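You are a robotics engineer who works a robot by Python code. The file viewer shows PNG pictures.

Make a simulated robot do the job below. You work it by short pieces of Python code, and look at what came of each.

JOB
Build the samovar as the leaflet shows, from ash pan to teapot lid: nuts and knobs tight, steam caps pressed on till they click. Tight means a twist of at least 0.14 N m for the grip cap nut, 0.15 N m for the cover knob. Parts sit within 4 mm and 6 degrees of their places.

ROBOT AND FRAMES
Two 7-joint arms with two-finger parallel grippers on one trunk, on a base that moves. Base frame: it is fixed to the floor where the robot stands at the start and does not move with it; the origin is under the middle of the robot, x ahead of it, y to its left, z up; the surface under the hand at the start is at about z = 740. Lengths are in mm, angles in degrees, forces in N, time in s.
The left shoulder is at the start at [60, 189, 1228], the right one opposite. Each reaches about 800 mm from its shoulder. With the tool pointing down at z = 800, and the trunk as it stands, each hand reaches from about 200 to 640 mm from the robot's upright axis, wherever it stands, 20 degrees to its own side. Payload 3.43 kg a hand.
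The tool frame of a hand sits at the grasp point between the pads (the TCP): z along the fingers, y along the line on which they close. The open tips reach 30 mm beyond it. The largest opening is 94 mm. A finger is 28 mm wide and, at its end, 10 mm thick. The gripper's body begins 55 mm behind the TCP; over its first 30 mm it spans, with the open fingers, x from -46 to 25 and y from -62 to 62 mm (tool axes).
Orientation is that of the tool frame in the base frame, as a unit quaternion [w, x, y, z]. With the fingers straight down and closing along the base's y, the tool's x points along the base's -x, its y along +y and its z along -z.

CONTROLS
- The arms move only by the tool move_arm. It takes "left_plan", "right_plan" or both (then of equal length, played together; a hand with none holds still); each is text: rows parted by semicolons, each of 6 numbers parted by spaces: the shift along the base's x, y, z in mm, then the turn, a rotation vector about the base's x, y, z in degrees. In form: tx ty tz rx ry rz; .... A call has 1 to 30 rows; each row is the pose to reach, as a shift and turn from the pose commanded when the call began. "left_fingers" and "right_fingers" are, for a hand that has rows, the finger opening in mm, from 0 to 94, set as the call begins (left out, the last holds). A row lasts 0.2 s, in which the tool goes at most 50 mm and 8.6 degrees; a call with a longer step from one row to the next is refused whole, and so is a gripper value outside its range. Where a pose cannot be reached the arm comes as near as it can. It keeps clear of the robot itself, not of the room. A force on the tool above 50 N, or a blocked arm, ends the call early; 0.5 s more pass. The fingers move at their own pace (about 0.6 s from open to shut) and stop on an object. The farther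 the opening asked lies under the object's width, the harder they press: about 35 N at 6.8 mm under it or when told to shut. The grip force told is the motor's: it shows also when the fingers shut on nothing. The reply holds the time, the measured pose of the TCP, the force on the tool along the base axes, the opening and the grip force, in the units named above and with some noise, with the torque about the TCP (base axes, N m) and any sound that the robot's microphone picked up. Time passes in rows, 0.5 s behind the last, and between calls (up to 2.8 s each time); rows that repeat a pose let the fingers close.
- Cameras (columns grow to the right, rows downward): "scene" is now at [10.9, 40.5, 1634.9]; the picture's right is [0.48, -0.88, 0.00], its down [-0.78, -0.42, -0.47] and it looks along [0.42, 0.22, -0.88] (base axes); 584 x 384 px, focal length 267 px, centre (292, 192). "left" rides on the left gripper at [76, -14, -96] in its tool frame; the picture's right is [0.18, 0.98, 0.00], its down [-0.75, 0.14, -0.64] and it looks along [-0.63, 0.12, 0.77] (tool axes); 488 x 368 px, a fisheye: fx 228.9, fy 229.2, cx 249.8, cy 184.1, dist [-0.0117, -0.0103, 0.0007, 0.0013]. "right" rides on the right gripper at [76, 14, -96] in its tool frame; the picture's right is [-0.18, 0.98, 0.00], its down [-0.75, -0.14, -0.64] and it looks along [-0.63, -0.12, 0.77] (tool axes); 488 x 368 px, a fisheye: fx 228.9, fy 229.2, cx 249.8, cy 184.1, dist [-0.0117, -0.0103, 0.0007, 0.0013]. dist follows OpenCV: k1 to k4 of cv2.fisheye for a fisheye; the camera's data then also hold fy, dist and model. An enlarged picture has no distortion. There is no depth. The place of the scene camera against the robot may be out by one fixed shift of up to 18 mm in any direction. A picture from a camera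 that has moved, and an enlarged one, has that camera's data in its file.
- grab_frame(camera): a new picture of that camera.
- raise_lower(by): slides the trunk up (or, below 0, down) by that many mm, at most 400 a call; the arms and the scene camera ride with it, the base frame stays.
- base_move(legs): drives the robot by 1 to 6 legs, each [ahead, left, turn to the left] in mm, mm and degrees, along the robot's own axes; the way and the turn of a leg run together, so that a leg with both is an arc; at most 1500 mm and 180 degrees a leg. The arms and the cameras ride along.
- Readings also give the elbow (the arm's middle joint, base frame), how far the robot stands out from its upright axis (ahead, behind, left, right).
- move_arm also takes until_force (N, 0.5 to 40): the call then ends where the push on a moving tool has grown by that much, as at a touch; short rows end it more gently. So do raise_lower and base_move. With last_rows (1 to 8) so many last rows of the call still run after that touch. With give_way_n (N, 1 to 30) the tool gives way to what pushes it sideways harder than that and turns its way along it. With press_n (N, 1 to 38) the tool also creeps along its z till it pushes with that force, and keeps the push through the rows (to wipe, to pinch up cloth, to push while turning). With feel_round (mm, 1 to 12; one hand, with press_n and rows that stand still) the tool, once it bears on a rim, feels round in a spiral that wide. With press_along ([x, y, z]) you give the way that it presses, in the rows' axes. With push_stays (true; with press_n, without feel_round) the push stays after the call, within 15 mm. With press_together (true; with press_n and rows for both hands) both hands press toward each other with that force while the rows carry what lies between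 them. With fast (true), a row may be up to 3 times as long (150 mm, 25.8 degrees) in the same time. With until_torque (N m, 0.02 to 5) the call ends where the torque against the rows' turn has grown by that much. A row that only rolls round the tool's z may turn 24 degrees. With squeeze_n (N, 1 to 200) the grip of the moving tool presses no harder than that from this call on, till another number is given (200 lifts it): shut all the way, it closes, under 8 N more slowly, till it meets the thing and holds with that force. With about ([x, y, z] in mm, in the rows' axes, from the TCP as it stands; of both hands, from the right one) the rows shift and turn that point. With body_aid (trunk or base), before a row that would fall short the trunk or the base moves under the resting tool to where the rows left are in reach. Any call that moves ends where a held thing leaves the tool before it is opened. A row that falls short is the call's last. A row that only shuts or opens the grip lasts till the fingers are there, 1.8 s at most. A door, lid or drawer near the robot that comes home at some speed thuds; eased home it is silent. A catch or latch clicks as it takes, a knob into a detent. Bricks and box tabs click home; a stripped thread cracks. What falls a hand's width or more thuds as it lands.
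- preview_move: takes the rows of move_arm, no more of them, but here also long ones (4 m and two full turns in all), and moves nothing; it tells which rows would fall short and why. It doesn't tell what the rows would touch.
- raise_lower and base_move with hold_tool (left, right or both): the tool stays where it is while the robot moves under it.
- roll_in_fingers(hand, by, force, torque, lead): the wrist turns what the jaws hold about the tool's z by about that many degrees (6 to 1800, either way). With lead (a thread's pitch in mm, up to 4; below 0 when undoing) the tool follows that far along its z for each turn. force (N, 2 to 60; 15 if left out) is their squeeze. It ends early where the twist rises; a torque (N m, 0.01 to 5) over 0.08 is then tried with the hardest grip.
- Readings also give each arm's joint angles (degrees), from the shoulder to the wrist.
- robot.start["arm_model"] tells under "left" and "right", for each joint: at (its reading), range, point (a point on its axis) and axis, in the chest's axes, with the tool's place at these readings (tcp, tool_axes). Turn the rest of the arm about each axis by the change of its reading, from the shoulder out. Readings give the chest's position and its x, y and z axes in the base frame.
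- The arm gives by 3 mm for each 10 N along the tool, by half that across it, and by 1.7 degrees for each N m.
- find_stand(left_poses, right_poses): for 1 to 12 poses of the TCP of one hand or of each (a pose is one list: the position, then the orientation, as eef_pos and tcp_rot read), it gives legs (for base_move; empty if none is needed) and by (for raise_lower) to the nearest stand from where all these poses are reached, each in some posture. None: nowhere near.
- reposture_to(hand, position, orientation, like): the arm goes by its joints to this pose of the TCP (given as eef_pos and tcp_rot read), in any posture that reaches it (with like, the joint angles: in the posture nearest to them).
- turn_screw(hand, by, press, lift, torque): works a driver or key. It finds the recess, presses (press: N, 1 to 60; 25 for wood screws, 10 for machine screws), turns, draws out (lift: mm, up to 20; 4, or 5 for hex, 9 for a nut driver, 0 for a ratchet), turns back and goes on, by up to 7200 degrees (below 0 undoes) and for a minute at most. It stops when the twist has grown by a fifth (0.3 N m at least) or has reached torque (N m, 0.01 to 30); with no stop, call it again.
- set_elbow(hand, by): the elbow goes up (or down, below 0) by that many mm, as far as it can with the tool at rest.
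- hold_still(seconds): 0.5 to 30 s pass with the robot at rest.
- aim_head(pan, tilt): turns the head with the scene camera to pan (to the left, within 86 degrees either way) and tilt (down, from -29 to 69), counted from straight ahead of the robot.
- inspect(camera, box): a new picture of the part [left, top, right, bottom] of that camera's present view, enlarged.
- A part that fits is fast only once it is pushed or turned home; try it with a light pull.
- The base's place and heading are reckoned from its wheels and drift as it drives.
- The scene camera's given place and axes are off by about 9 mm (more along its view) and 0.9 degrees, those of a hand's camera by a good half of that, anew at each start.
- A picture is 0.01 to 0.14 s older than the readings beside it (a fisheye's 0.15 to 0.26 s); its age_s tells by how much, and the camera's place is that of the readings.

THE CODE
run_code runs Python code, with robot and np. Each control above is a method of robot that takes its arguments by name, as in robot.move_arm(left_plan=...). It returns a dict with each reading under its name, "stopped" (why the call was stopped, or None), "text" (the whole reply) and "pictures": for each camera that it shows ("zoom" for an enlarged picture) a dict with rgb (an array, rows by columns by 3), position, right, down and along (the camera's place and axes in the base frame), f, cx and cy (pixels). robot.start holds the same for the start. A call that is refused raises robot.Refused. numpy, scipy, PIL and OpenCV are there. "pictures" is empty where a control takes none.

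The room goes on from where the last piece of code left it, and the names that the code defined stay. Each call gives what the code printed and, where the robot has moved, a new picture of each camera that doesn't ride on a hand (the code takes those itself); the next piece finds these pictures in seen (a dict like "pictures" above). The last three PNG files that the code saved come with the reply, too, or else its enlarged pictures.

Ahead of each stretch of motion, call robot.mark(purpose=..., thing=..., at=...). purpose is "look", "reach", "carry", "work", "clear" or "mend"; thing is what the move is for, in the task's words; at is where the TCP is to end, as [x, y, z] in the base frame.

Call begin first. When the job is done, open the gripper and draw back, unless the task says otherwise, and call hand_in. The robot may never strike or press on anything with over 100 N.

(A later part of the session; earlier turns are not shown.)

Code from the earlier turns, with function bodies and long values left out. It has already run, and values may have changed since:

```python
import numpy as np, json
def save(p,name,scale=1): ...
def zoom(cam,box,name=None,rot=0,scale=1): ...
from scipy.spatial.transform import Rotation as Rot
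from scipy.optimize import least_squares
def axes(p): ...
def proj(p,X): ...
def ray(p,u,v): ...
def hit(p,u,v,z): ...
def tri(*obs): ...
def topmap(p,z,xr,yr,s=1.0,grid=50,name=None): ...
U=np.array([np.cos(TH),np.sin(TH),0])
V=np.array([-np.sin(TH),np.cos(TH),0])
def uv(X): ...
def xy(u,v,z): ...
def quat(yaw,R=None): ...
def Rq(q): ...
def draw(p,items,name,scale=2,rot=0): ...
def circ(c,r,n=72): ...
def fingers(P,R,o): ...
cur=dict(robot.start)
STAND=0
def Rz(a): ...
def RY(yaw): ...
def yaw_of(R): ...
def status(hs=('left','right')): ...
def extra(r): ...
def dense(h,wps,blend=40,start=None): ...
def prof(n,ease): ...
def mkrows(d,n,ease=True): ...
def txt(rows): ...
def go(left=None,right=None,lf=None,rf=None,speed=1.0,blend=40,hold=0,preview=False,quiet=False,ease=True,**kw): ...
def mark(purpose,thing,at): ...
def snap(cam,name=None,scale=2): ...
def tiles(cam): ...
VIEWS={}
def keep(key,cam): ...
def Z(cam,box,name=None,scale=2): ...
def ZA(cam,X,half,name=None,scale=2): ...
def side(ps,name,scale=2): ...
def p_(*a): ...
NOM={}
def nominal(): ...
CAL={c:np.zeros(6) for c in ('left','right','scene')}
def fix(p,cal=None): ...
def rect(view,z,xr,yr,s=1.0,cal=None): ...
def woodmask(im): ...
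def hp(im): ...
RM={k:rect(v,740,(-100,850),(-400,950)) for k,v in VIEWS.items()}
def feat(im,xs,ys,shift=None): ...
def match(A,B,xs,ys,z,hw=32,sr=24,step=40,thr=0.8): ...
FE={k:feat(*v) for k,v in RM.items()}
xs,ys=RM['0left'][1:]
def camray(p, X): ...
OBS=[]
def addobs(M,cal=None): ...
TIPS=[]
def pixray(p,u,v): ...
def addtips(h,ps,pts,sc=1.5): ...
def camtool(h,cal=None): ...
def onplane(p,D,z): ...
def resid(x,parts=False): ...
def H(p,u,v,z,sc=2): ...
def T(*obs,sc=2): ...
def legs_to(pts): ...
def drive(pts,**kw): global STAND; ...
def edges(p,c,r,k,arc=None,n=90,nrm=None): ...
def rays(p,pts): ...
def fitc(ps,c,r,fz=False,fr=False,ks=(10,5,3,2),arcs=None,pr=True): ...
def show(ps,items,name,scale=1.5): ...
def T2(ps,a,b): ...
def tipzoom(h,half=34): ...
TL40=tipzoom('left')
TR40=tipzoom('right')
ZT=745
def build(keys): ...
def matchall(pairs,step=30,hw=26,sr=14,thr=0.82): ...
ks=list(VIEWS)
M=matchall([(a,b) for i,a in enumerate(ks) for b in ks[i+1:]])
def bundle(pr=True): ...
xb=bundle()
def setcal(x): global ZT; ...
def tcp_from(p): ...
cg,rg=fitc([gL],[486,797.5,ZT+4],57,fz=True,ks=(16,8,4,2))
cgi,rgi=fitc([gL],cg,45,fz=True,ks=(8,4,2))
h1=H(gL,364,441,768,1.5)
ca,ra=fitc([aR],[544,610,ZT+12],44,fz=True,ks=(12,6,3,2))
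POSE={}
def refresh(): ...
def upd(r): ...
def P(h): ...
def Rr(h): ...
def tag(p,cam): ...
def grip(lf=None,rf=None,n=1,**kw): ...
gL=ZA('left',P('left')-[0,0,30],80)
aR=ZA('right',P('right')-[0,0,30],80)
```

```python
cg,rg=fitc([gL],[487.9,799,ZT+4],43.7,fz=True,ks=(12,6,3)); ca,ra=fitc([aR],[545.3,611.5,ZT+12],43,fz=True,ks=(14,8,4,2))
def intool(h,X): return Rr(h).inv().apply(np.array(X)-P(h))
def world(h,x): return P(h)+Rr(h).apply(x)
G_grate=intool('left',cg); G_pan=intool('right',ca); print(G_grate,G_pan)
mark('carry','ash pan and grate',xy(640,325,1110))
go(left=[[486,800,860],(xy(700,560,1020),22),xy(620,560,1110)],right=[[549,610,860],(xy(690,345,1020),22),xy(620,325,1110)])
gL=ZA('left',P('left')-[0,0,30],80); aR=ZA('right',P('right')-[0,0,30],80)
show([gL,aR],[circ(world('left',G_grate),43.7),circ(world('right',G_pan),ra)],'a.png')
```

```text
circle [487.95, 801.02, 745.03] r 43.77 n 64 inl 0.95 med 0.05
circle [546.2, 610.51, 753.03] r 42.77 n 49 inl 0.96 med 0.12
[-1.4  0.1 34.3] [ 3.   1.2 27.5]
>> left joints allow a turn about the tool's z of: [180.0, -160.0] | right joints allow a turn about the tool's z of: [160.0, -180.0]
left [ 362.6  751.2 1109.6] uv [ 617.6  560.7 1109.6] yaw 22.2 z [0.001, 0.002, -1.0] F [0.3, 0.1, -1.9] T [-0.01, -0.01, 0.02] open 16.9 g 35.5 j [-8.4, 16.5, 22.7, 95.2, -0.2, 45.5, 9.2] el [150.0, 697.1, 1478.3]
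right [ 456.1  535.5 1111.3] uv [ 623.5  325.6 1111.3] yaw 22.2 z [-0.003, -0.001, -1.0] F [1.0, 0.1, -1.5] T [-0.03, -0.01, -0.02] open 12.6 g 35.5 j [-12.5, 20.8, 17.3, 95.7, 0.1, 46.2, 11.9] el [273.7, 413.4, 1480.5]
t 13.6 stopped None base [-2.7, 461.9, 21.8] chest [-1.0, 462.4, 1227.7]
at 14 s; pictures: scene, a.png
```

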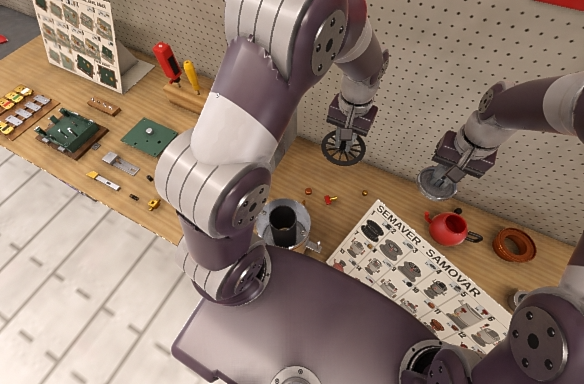

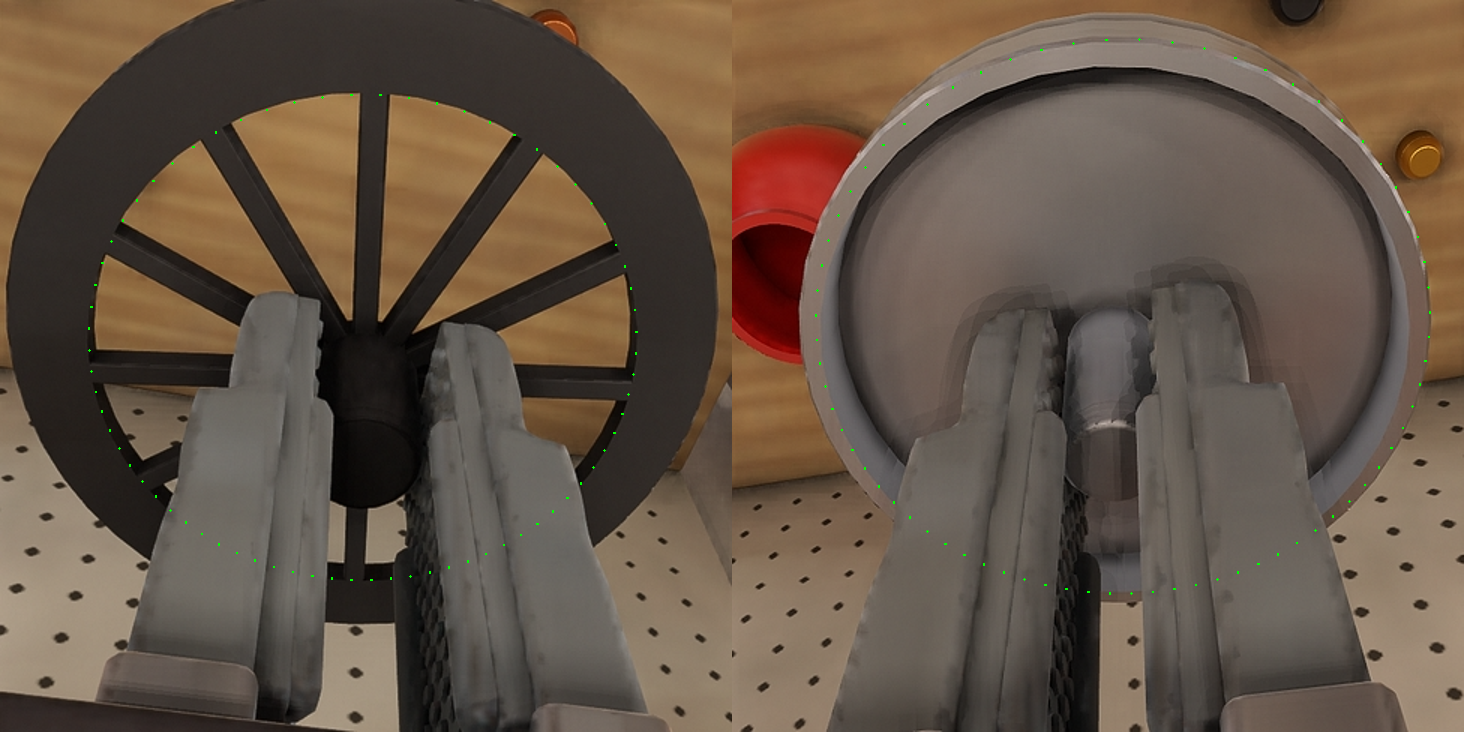

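```python
ca,ra=fitc([aR],world('right',[3,0,27.5]),44.2,fz=True,ks=(5,3,2)); G_pan=intool('right',ca); print(G_pan)
mark('carry','ash pan and grate',xy(413,-150,1110))
drive([(-40,-45,22)])
for c in ('left','right','scene'): keep('4'+c,c)
pS=ZA('scene',[402,3,800],40); pR=ZA('right',[402,3,800],70); pL=ZA('left',[402,3,800],60)
side([pS],'a.png',2); side([pL,pR],'b.png',1.5)
```

```text
circle [453.92, 534.65, 1083.85] r 44.06 n 69 inl 0.99 med 0.07
[ 2.3  0.1 27.5]
[[-209.7, -474.6, 0.2]]
left [ 346.7  259.4 1109.9] uv [ 418.6  110.6 1109.9] yaw 23.4 z [0.001, -0.001, -1.0] F [0.2, -0.2, -1.6] T [0.01, -0.01, 0.0] open 16.9 g 34.5 j [-8.5, 16.4, 22.7, 95.2, -0.2, 45.5, 9.2] el [138.1, 202.7, 1482.8]
right [ 443.7   45.5 1110.2] uv [ 428.4 -124.1 1110.2] yaw 23.4 z [0.001, 0.001, -1.0] F [0.4, 0.8, -1.4] T [-0.01, -0.01, 0.02] open 12.6 g 34.9 j [-12.5, 20.5, 17.5, 96.1, 0.2, 45.7, 11.9] el [262.0, -82.8, 1478.6]
t 16.7 stopped None base [-13.2, -35.8, 23.0] chest [-11.7, -35.3, 1227.6]
base uv [-25.6 -28.2  23. ]
at 17 s; pictures: scene, a.png, b.png
```

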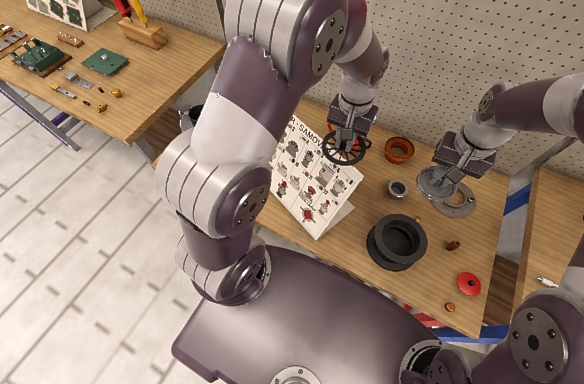

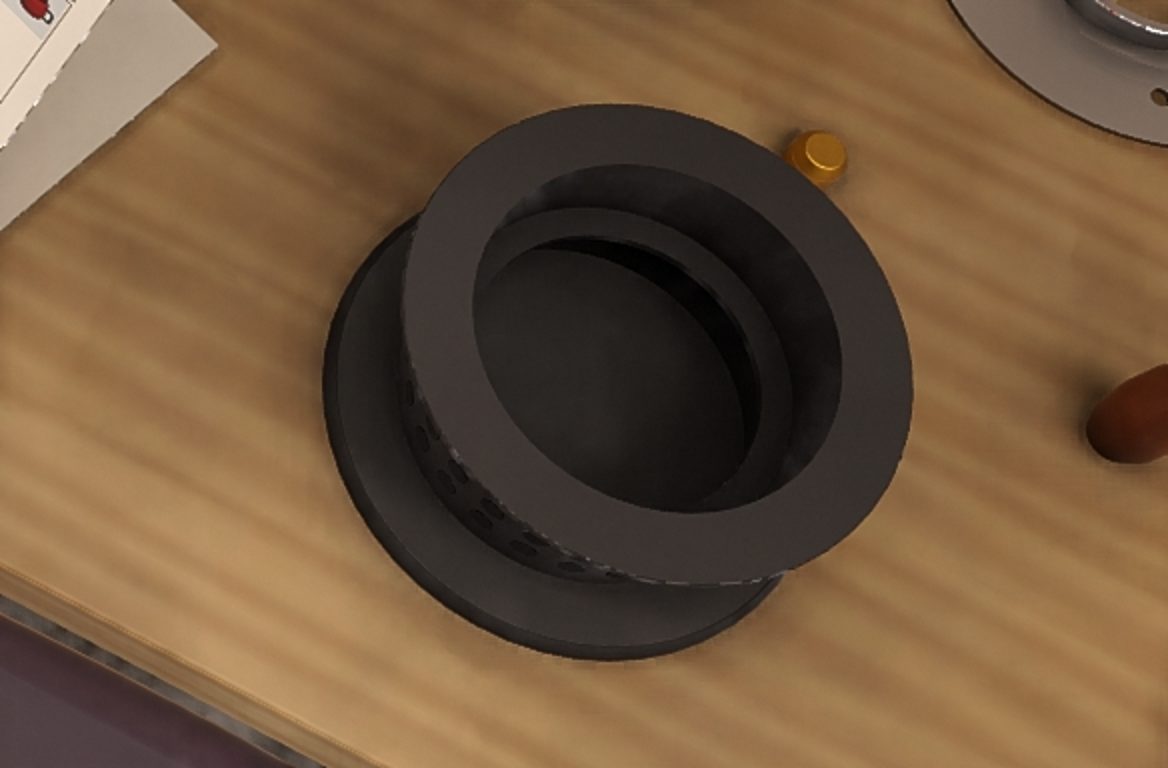

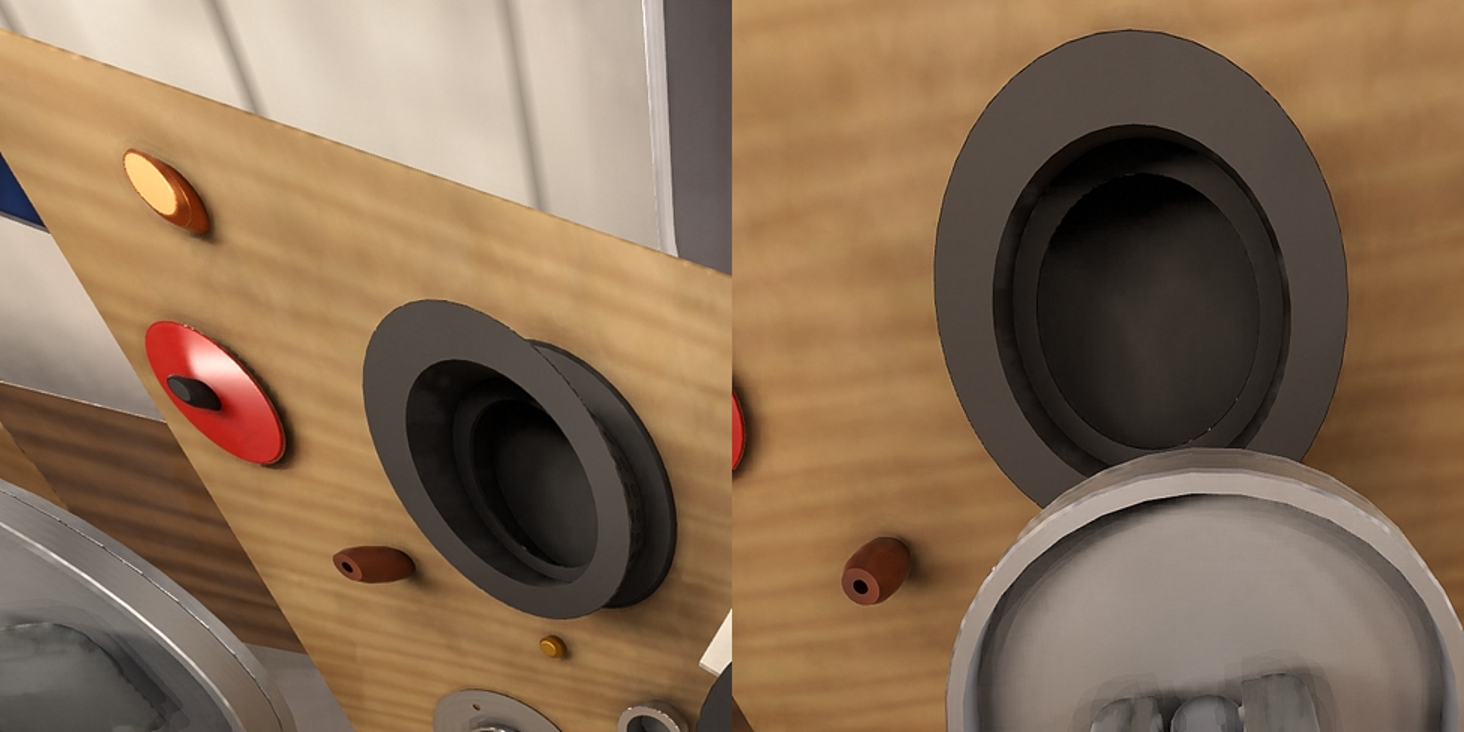

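```python
def clickc(obs,z0,fz=False):
    D=[rays(p,[(u/sc,v/sc) for u,v in pts]) for p,pts,sc in obs]
    def res(x):
        o=[]
        for O,d in D:
            X=O+d*((x[2]-O[2])/d[:,2])[:,None]; o.append(np.hypot(X[:,0]-x[0],X[:,1]-x[1])-x[3])
        return np.r_[np.concatenate(o),(x[2]-z0)*(1e3 if fz else 1e-3)]
    O,d=D[0]; X=O+d*((z0-O[2])/d[:,2])[:,None]; c=X.mean(0)
    s=least_squares(res,np.r_[c,np.linalg.norm(X-c,axis=1).mean()]); print('click',np.round(s.x,2).tolist(),np.round(np.abs(s.fun).max(),2)); return s.x[:3],s.x[3]
o=lambda pts:[(u-732,v) for u,v in pts]
c,r=clickc([(pS,[(620,104),(913,385),(720,583),(406,290)],2),(pL,[(430,299),(363,382),(560,617),(630,530)],1.5),(pR,o([(1133,30),(935,270),(1348,290),(1040,508)]),1.5)],825)
cT,rT=fitc([pS,pL,pR],c,r,ks=(4,3,2))
c,r=clickc([(pS,[(640,165),(842,375),(700,513),(473,305)],2),(pL,[(455,360),(407,415),(555,585),(598,525)],1.5),(pR,o([(1135,125),(993,300),(1291,305)]),1.5)],825)
cB,rB=fitc([pS,pL,pR],c,r,ks=(4,3,2))
c,r=clickc([(pS,[(590,237),(761,400),(700,290)],2),(pL,[(510,399),(472,450),(560,567)],1.5),(pR,o([(1145,174),(1037,310),(1260,315),(1160,449)]),1.5)],785)
cLg,rLg=fitc([pS,pL,pR],c,r,ks=(3,2))
for p in (pS,pL,pR): fitc([p],cB,rB,fz=True,ks=(3,2))
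for z in (745,748,751,754): print(z,np.linalg.norm((H(pS,680,291,z)-cB)[:2]),np.linalg.norm((H(pS,570,251,z)-cB)[:2]))
show([pS],[circ(cT,rT),circ(cB,rB),circ(cLg,rLg),circ([*cB[:2],ZT],87),circ([*cB[:2],ZT+7],rB)],'a.png',2)
show([pL,pR],[circ(cT,rT),circ(cB,rB),circ(cLg,rLg)],'b.png')
```

```text
click [404.82, 9.98, 828.43, 79.67] 2.14
circle [403.81, 10.76, 829.06] r 79.98 n 213 inl 0.67 med 0.27
click [404.45, 10.21, 828.62, 57.58] 1.55
circle [404.05, 10.82, 829.88] r 57.71 n 212 inl 0.62 med 0.25
click [405.11, 9.45, 782.88, 48.72] 1.65
circle [406.58, 9.37, 780.4] r 49.12 n 186 inl 0.58 med 0.31
circle [404.23, 10.79, 829.88] r 57.70 n 89 inl 0.99 med 0.02
circle [403.25, 11.08, 829.88] r 57.80 n 90 inl 0.90 med 0.08
circle [405.81, 9.7, 829.88] r 57.80 n 77 inl 0.97 med 0.06
745 63.32624500372834 59.2248777920752
748 61.69797284313428 57.97617244192422
751 60.06991759590351 56.743586921394474
754 58.44209739008134 55.528194699239066
at 17 s; pictures: a.png, b.png
```

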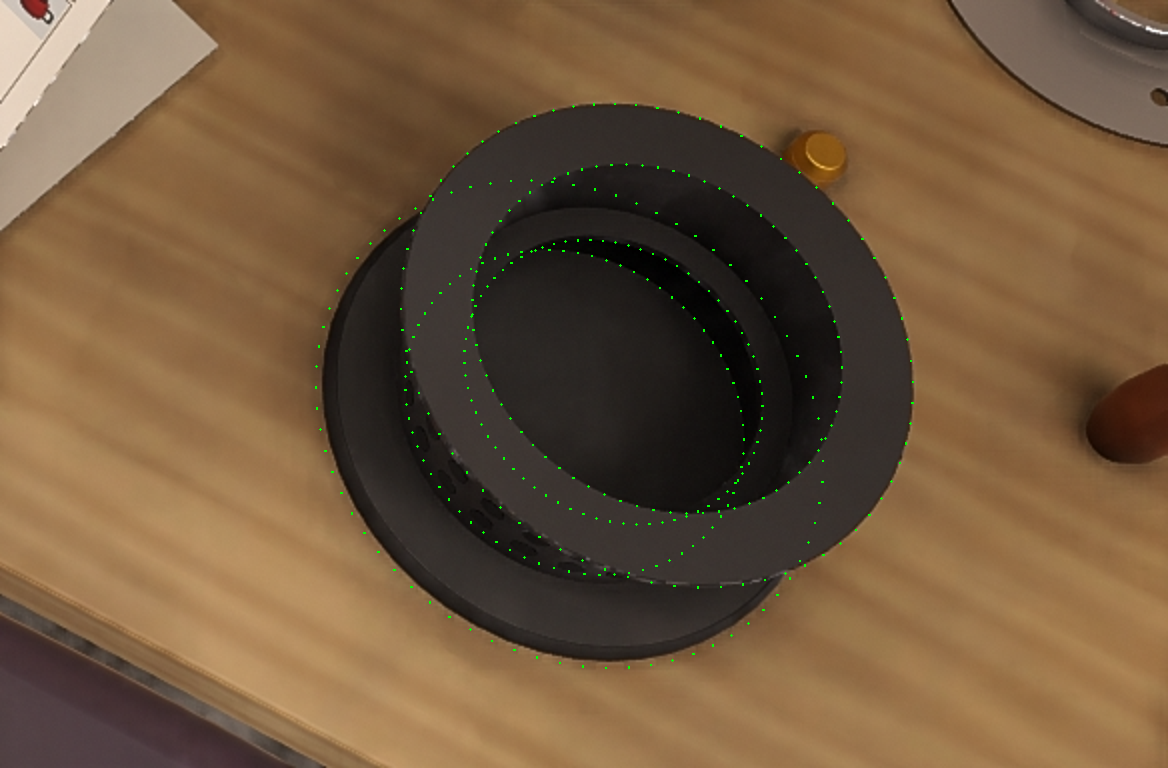

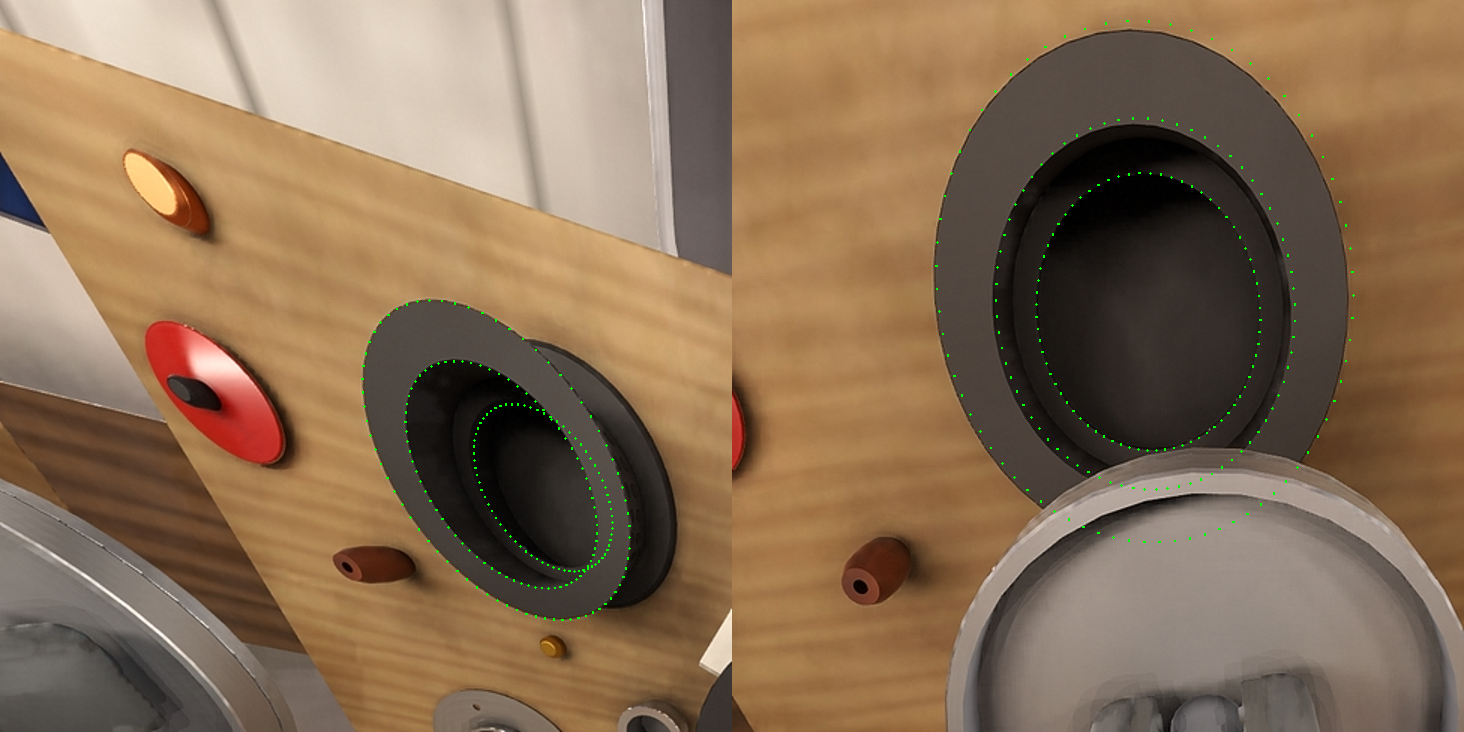

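```python
def tcp_for(X,g,R): return np.array(X,float)-R.apply(g)
Rw=RY(23)
tg=tcp_for([405.6,9.8,857],G_pan,Rw)
mark('carry','ash pan',tcp_for([405.6,9.8,762],G_pan,Rw))
go(right=[(tg+[0,0,110],23),tg])
pR=ZA('right',[405,10,830],100)
c,r=fitc([pR],[405.6,9.8,829.6],80,fz=True,ks=(8,4,2),arcs=[(100,310)]); c2,r2=fitc([pR],c,57.7,fz=True,ks=(4,2),arcs=[(130,280)])
print('pan',world('right',G_pan))
show([pR],[circ(c,r),circ(c2,r2),circ(world('right',G_pan),44.1)],'a.png',2)
```

```text
>> right joints allow a turn about the tool's z of: [160.0, -180.0]
right [405.4   9.1 885.8] uv [ 379.3 -143.4  885.8] yaw 22.8 z [-0.002, 0.001, -1.0] F [-0.3, -0.3, -0.8] T [-0.04, -0.04, -0.03] open 12.6 g 34.8 j [-11.6, 41.2, 34.8, 93.8, 0.9, 10.1, 10.7] el [337.3, -36.0, 1352.0]
t 18.7 stopped None base [-13.2, -35.8, 23.0] chest [-11.1, -36.2, 1228.7]
circle [405.3, 8.82, 829.6] r 79.50 n 71 inl 1.00 med 0.05
circle [405.66, 8.93, 829.6] r 57.87 n 90 inl 1.00 med 0.02
pan [403.3   8.3 858.3]
at 19 s; pictures: scene, a.png
```

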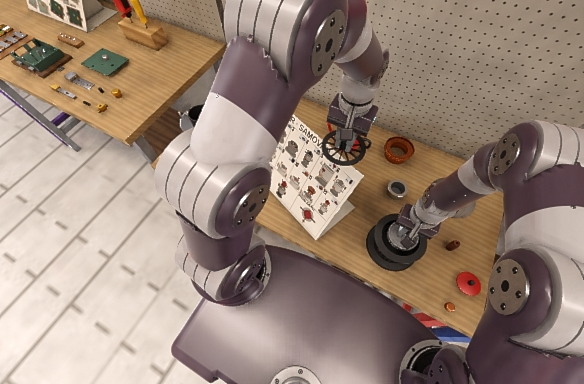

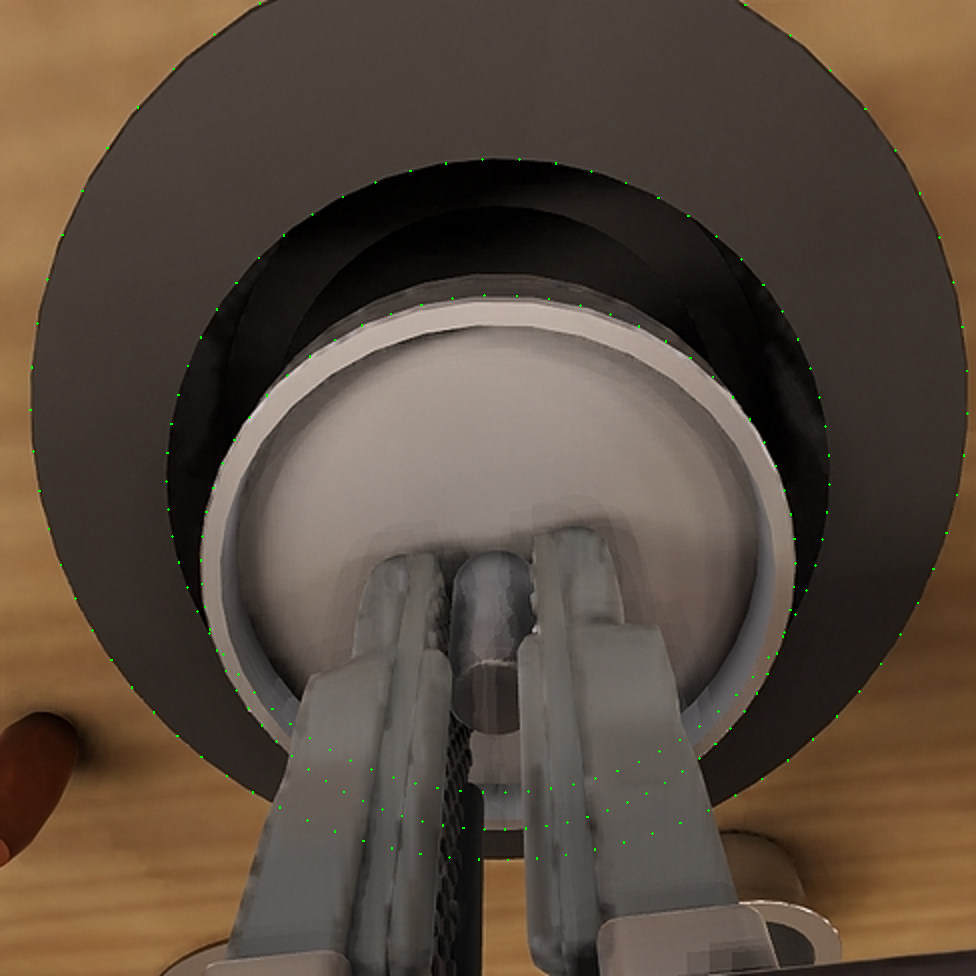

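```python
def line(h,d,n,rv=(0,0,0),hold=0,quiet=False,**kw):
    rows=[np.r_[np.array(d,float),np.array(rv,float)]*(i+1)/n for i in range(n)]; rows+= [rows[-1]]*hold
    r=upd(robot.move_arm(**{h+'_plan':txt(rows)},**kw))
    if not quiet: extra(r); status((h,))
    return r
PED=np.array([405.6,8.9,829.6])
go(right=[tcp_for([*PED[:2],805],G_pan,Rr('right'))],speed=0.7)
print('pan',world('right',G_pan))
e=PED-world('right',G_pan); 
line('right',[e[0],e[1],-50],10,until_force=4)
print('pan',world('right',G_pan))
```

```text
>> right joints allow a turn about the tool's z of: [160.0, -180.0]
right [409.2  10.5 832.2] uv [ 383.3 -143.6  832.2] yaw 22.9 z [-0.002, 0.0, -1.0] F [-0.4, 1.0, -0.3] T [0.0, -0.01, 0.03] open 12.6 g 34.8 j [-11.3, 50.9, 35.6, 86.5, 1.4, 6.9, 9.9] el [349.1, -27.0, 1299.5]
t 19.6 stopped None base [-13.2, -35.7, 23.0] chest [-10.7, -36.0, 1228.7]
pan [407.    9.7 804.7]
>> right joints allow a turn about the tool's z of: [320.0, -180.0] | stopped in row 10 (right hand): the force on the tool changed by as much as was asked; the commanded pose now lies on the row's line, as far along as the tool got
right [410.1   8.4 787.7] uv [ 383.4 -145.8  787.7] yaw 22.8 z [-0.002, 0.0, -1.0] F [-0.7, 0.8, -0.2] T [-0.02, 0.02, 0.01] open 12.6 g 34.9 j [-11.1, 59.4, 35.5, 79.8, 1.4, 5.2, 9.7] el [357.5, -23.1, 1260.7]
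t 22.2 stopped stopped in row 10 (right hand): the force on the tool changed by as much as was asked; the commanded pose now lies on the row's line, as far along as the tool got base [-13.2, -35.7, 23.0] chest [-10.9, -35.9, 1228.6]
pan [407.9   7.6 760.2]
at 22 s; pictures: scene
```

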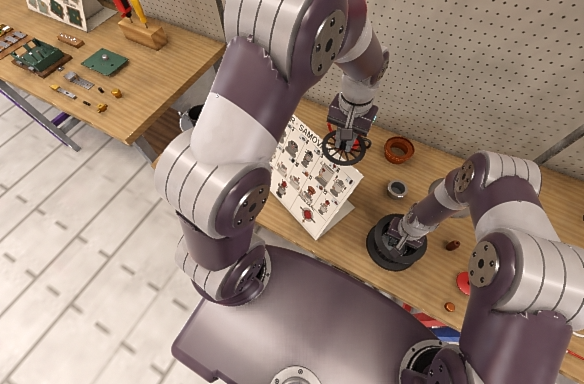

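```python
pR=ZA('right',[405,10,815],135)
c2,r2=fitc([pR],PED,57.8,fz=True,fr=True,ks=(10,5,3,2),arcs=[(110,300)])
cp,rp=fitc([pR],world('right',G_pan),44.1,fz=True,ks=(3,2),arcs=[(110,300)])
print(cur['right_eef_pos'],P('right'))
show([pR],[circ(c2,r2),circ(cp,rp)],'a.png',2)
```

```text
circle [407.6, 8.44, 829.6] r 57.80 n 75 inl 0.97 med 0.06
circle [408.7, 7.85, 760.19] r 44.12 n 84 inl 0.96 med 0.10
[407.8, 10.1, 788.1] [410.1   8.4 787.7]
at 22 s; pictures: a.png
```

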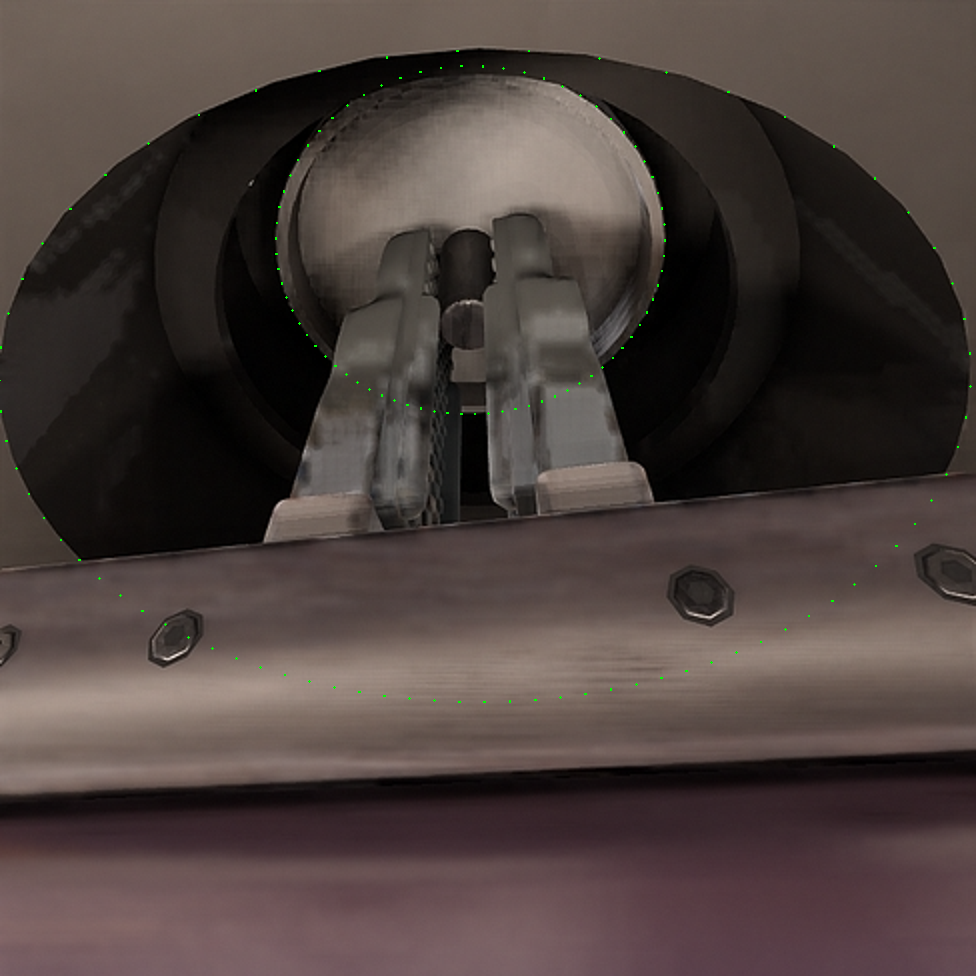

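```python
mark('clear','ash pan',xy(400,-300,1090))
grip(rf=34)
PED=np.array([405.0,9.6,829.6])
tg=tcp_for([*PED[:2],846],G_grate,RY(23))
pr=P('right'); pl=P('left')
go(right=[pr+[0,0,130],xy(400,-260,1050),xy(400,-330,1090)],blend=30)
mark('carry','grate',tcp_for([*PED[:2],788],G_grate,RY(23)))
go(left=[(xy(378,-60,1100),23),tg+[0,0,130],tg],blend=50)
pL=ZA('left',[405,10,830],100)
c,r=fitc([pL],PED,79.6,fz=True,ks=(10,5,2),arcs=[(100,310)])
print('grate',world('left',G_grate))
pS=ZA('scene',[402,3,800],30); pR=ZA('right',[402,3,820],50)
show([pL],[circ(c,r),circ(world('left',G_grate),43.7)],'a.png',2)
```

```text
>> right joints allow a turn about the tool's z of: [320.0, -180.0]
right [410.3   8.1 787.8] uv [ 383.4 -146.2  787.8] yaw 22.8 z [-0.003, 0.0, -1.0] F [0.1, -0.7, 0.0] T [0.01, -0.01, -0.02] open 33.4 g 0.1 j [-11.1, 59.4, 35.5, 79.8, 1.5, 5.3, 9.6] el [357.5, -23.1, 1260.7]
t 22.7 stopped None base [-13.2, -35.8, 23.0] chest [-10.8, -36.0, 1228.7]
>> right joints allow a turn about the tool's z of: [190.0, -150.0]
right [ 492.4 -158.1 1092.5] uv [ 397.4 -331.  1092.5] yaw 22.9 z [-0.003, 0.002, -1.0] F [-0.8, 0.7, 0.5] T [-0.03, 0.01, 0.01] open 33.4 g 0.0 j [18.3, 17.2, 21.8, 100.6, 0.3, 40.5, -18.5] el [289.8, -174.7, 1479.4]
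t 25.3 stopped None base [-13.2, -35.7, 23.0] chest [-10.9, -36.7, 1228.7]
>> left joints allow a turn about the tool's z of: [210.0, -130.0]
left [403.5  10.3 880.2] uv [ 378.  -141.6  880.2] yaw 23.0 z [-0.001, -0.0, -1.0] F [0.3, 0.5, -2.3] T [0.0, 0.0, -0.03] open 16.9 g 35.0 j [-42.1, 56.1, 26.0, 68.0, 0.0, 29.9, 42.2] el [244.1, 65.3, 1302.8]
t 28.0 stopped None base [-13.2, -35.8, 23.0] chest [-10.7, -37.5, 1226.9]
circle [403.87, 12.01, 829.6] r 78.15 n 78 inl 1.00 med 0.06
grate [404.7  10.9 846. ]
at 28 s; pictures: scene, a.png
```

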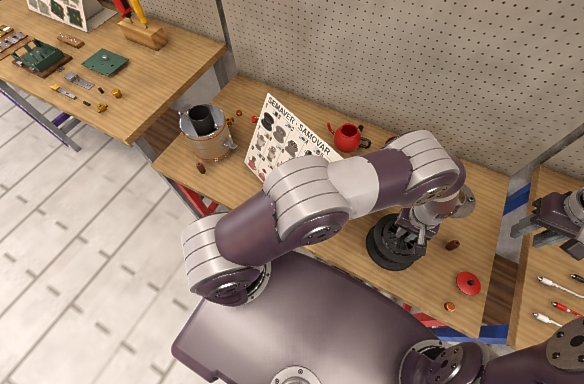

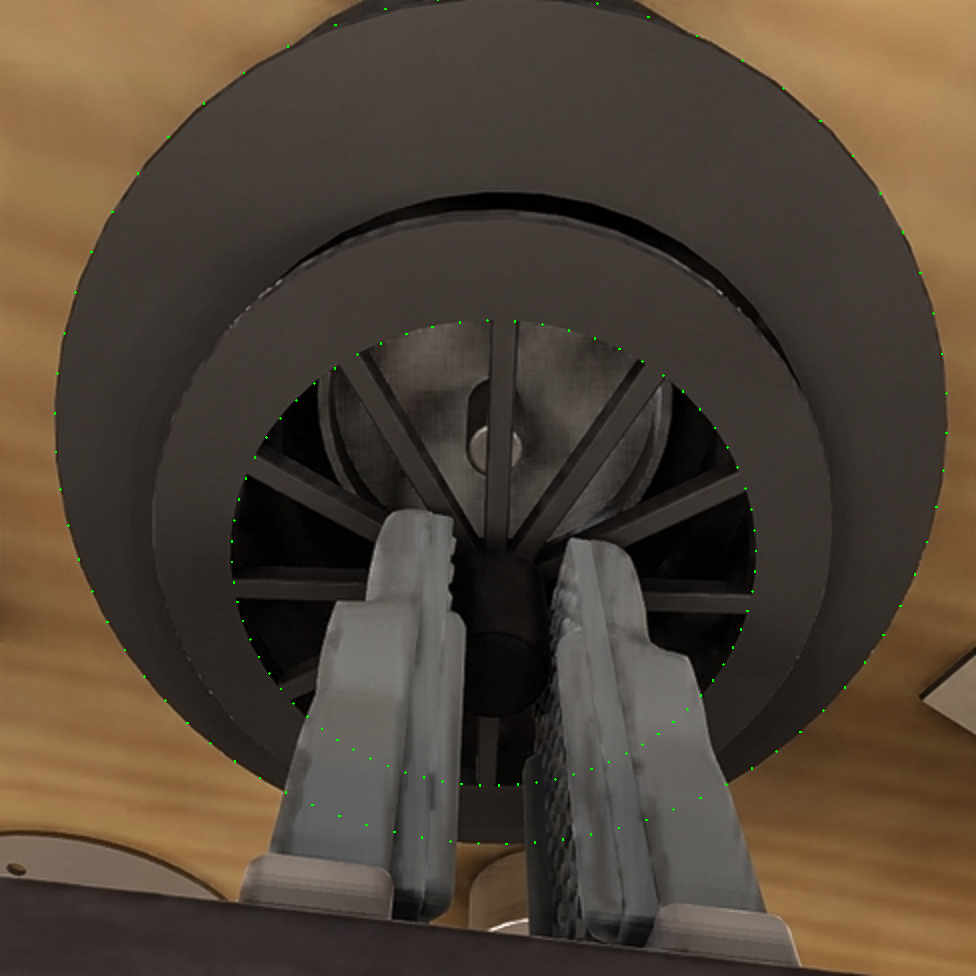

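```python
def path(h,ds,quiet=False,**kw):
    rows=[np.r_[d,np.zeros(6-len(d))] for d in ds]
    r=upd(robot.move_arm(**{h+'_plan':txt(rows)},**kw))
    if not quiet: extra(r); status((h,))
    return r
def down(h,e,dz,step=5,first=2,**kw):
    n=int(np.ceil(abs(dz)/step)); return path(h,[[e[0]*min(1,(i+1)/first),e[1]*min(1,(i+1)/first),-dz*(i+1)/n] for i in range(n)],**kw)
def extra(r):
    known=('clock','left_','right_','trunk travel','robot x','stands out','chest ','head pan','left joints allow','right joints allow')
    t=[l for l in r['text'].split('\n') if not l.startswith(known)]
    if t: print('>>',' | '.join(t))
def status(hs=('left','right')):
    for h in hs:
        R=Rr(h); zz=R.apply([0,0,1])
        print(h,P(h),'eef',np.array(cur[h+'_eef_pos']),'uv',uv(P(h)),'yaw %.1f'%yaw_of(R),'z',np.round(zz,3).tolist(),'F',cur[h+'_contact_force'],'T',cur[h+'_wrist_torque'],'open',cur[h+'_opening'],'g',cur[h+'_gripper_force'],'j',np.round(cur[h+'_joint angles']).astype(int).tolist(),'elz',cur[h+'_elbow'][2])
    print('t',cur['clock'],'base',cur['robot x, y, heading'],'chest z',cur['chest position'][2])
down('left',[0,1.3],66,until_force=4)
print('grate',world('left',G_grate))
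```

```text
>> stopped in row 4 (left hand): the force on the tool changed by as much as was asked; the commanded pose now lies on the row's line, as far along as the tool got
left [403.   12.2 866.8] eef [403.5  11.3 868.5] uv [ 378.2 -139.7  866.8] yaw 23.0 z [-0.001, 0.001, -1.0] F [0.7, -0.9, -1.2] T [0.0, 0.01, 0.02] open 17.0 g 35.2 j [-42, 58, 26, 67, 0, 29, 42] elz 1295.2
t 29.4 base [-13.2, -35.7, 23.0] chest z 1226.8
grate [404.2  12.8 832.5]
at 29 s; pictures: scene
```

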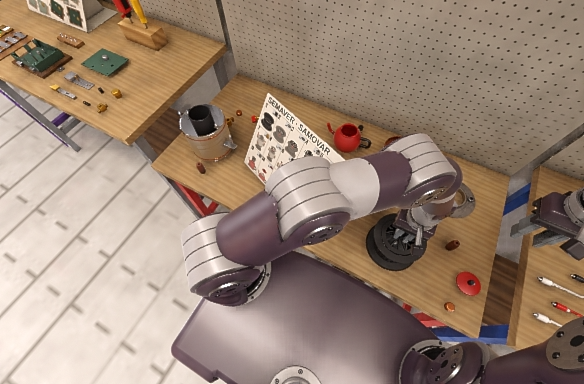

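```python
pL=ZA('left',[405,10,830],105); pS=ZA('scene',[402,8,830],22); pR=ZA('right',[402,8,830],45)
c,r=fitc([pL],[404,12,828.5],79,fz=True,ks=(10,5,2),arcs=[(100,310)])
cg,rg=fitc([pL],world('left',G_grate),43.75,fz=True,ks=(4,2))
show([pL],[],'a.png',2); show([pS],[],'b.png',2); show([pR],[],'c.png',2)
```

```text
circle [404.05, 11.55, 828.5] r 78.82 n 74 inl 1.00 med 0.01
circle [404.22, 12.98, 832.52] r 43.83 n 63 inl 0.94 med 0.10
at 29 s; pictures: a.png, b.png, c.png
```

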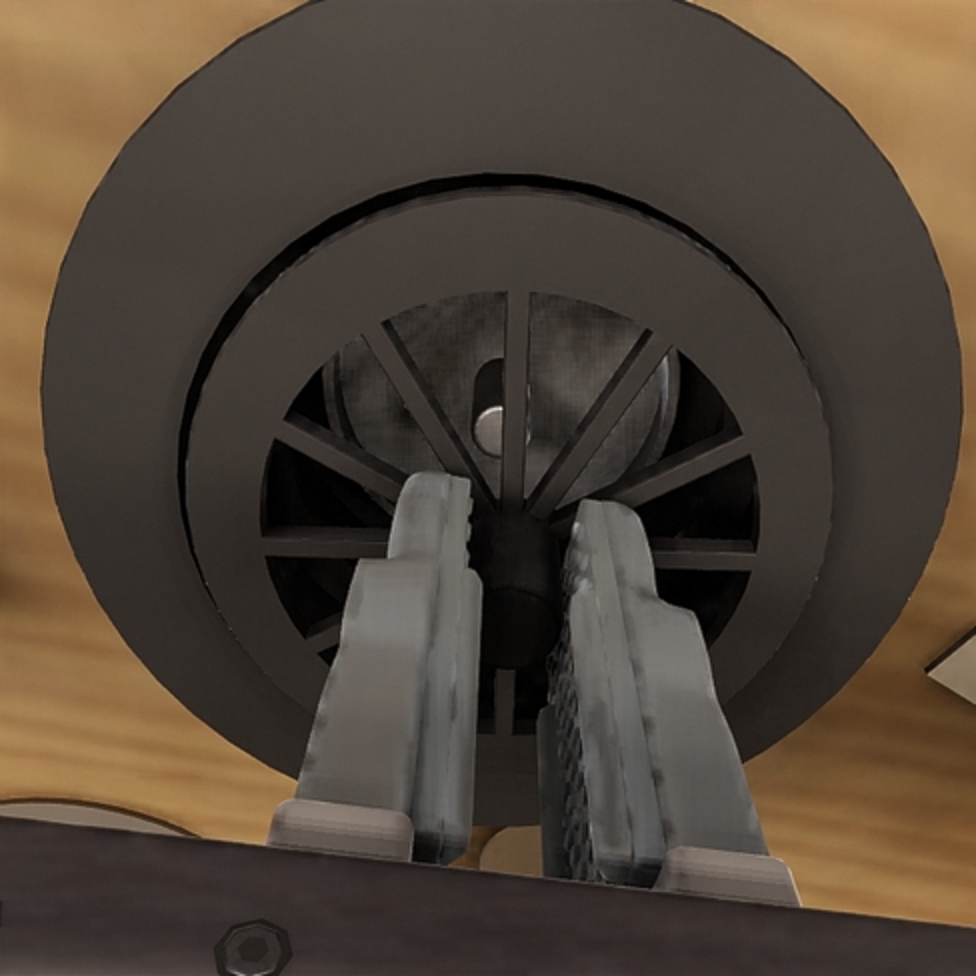

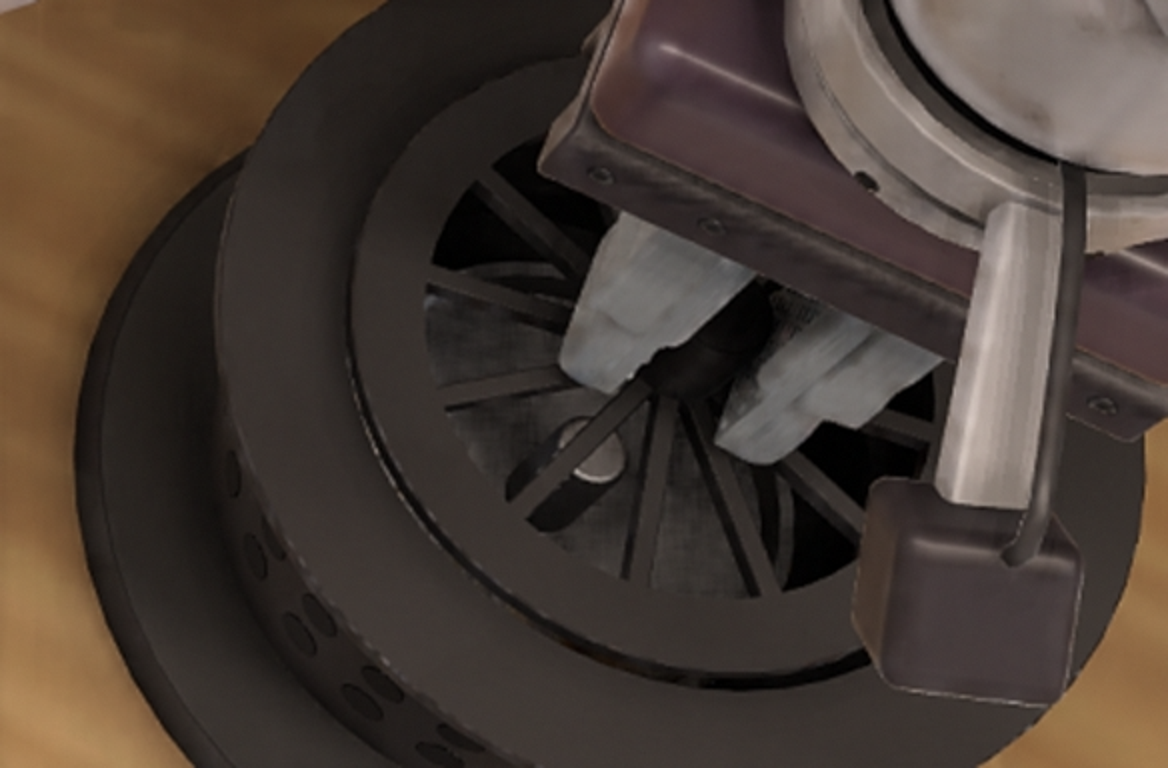

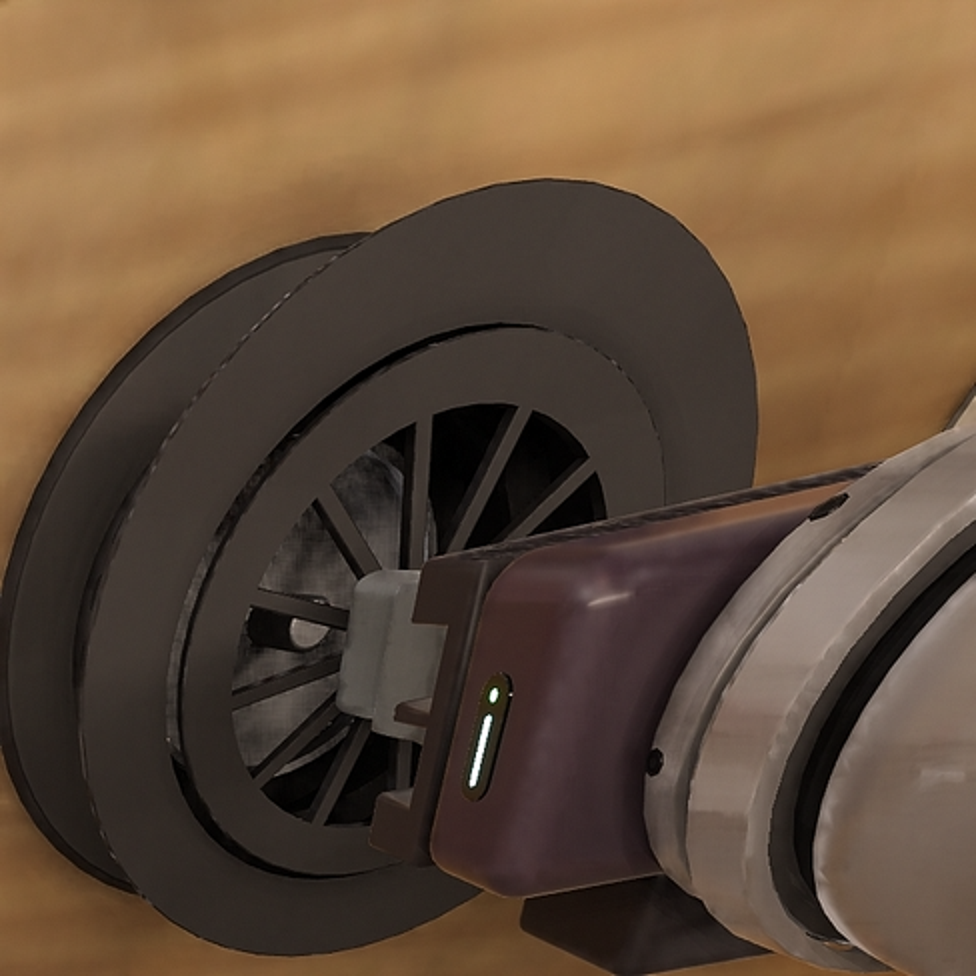

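```python
path('left',[[-0.3,-1.5,0]]+[[-0.3,-1.5,-5*i] for i in range(1,12)],until_force=6)
print('grate',world('left',G_grate))
```

```text
>> stopped in row 11 (left hand): the force on the tool changed by as much as was asked; the commanded pose now lies on the row's line, as far along as the tool got
left [405.2  10.3 828.6] eef [406.    9.8 828.7] uv [ 379.6 -142.2  828.6] yaw 23.0 z [-0.0, -0.002, -1.0] F [0.4, -0.1, 0.7] T [0.0, -0.05, -0.05] open 16.9 g 35.5 j [-42, 65, 26, 62, 0, 28, 42] elz 1259.0
t 32.1 base [-13.2, -35.8, 23.0] chest z 1226.8
grate [406.5  10.9 794.3]
at 32 s; pictures: scene
```

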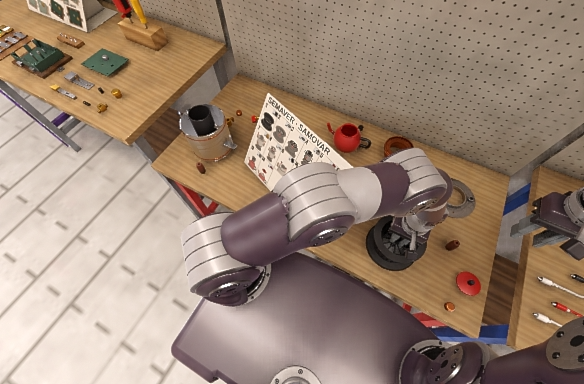

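```python
pS=ZA('scene',[402,3,800],40)
cc,_=fitc([pS],[404.2,10.8,829],79.5,fz=True,ks=(4,2),arcs=[(60,280)])
for z in (782,786,790,794):
    print(z,[round(float(np.linalg.norm((H(pS,u,v,z)-cc)[:2])),1) for u,v in [(590,208),(793,400),(700,245),(590,237),(761,400),(700,290)]])
pL=ZA('left',[405,10,800],115); pR=ZA('right',[402,8,810],45)
show([pL,pR],[],'a.png',1.5)
```

```text
circle [403.69, 10.88, 829.0] r 79.72 n 82 inl 0.70 med 0.22
782 [61.1, 61.4, 62.3, 50.3, 50.9, 48.7]
786 [59.4, 59.8, 60.1, 48.8, 49.3, 46.5]
790 [57.8, 58.2, 57.8, 47.3, 47.8, 44.3]
794 [56.3, 56.6, 55.6, 45.8, 46.4, 42.1]
at 32 s; pictures: a.png
```

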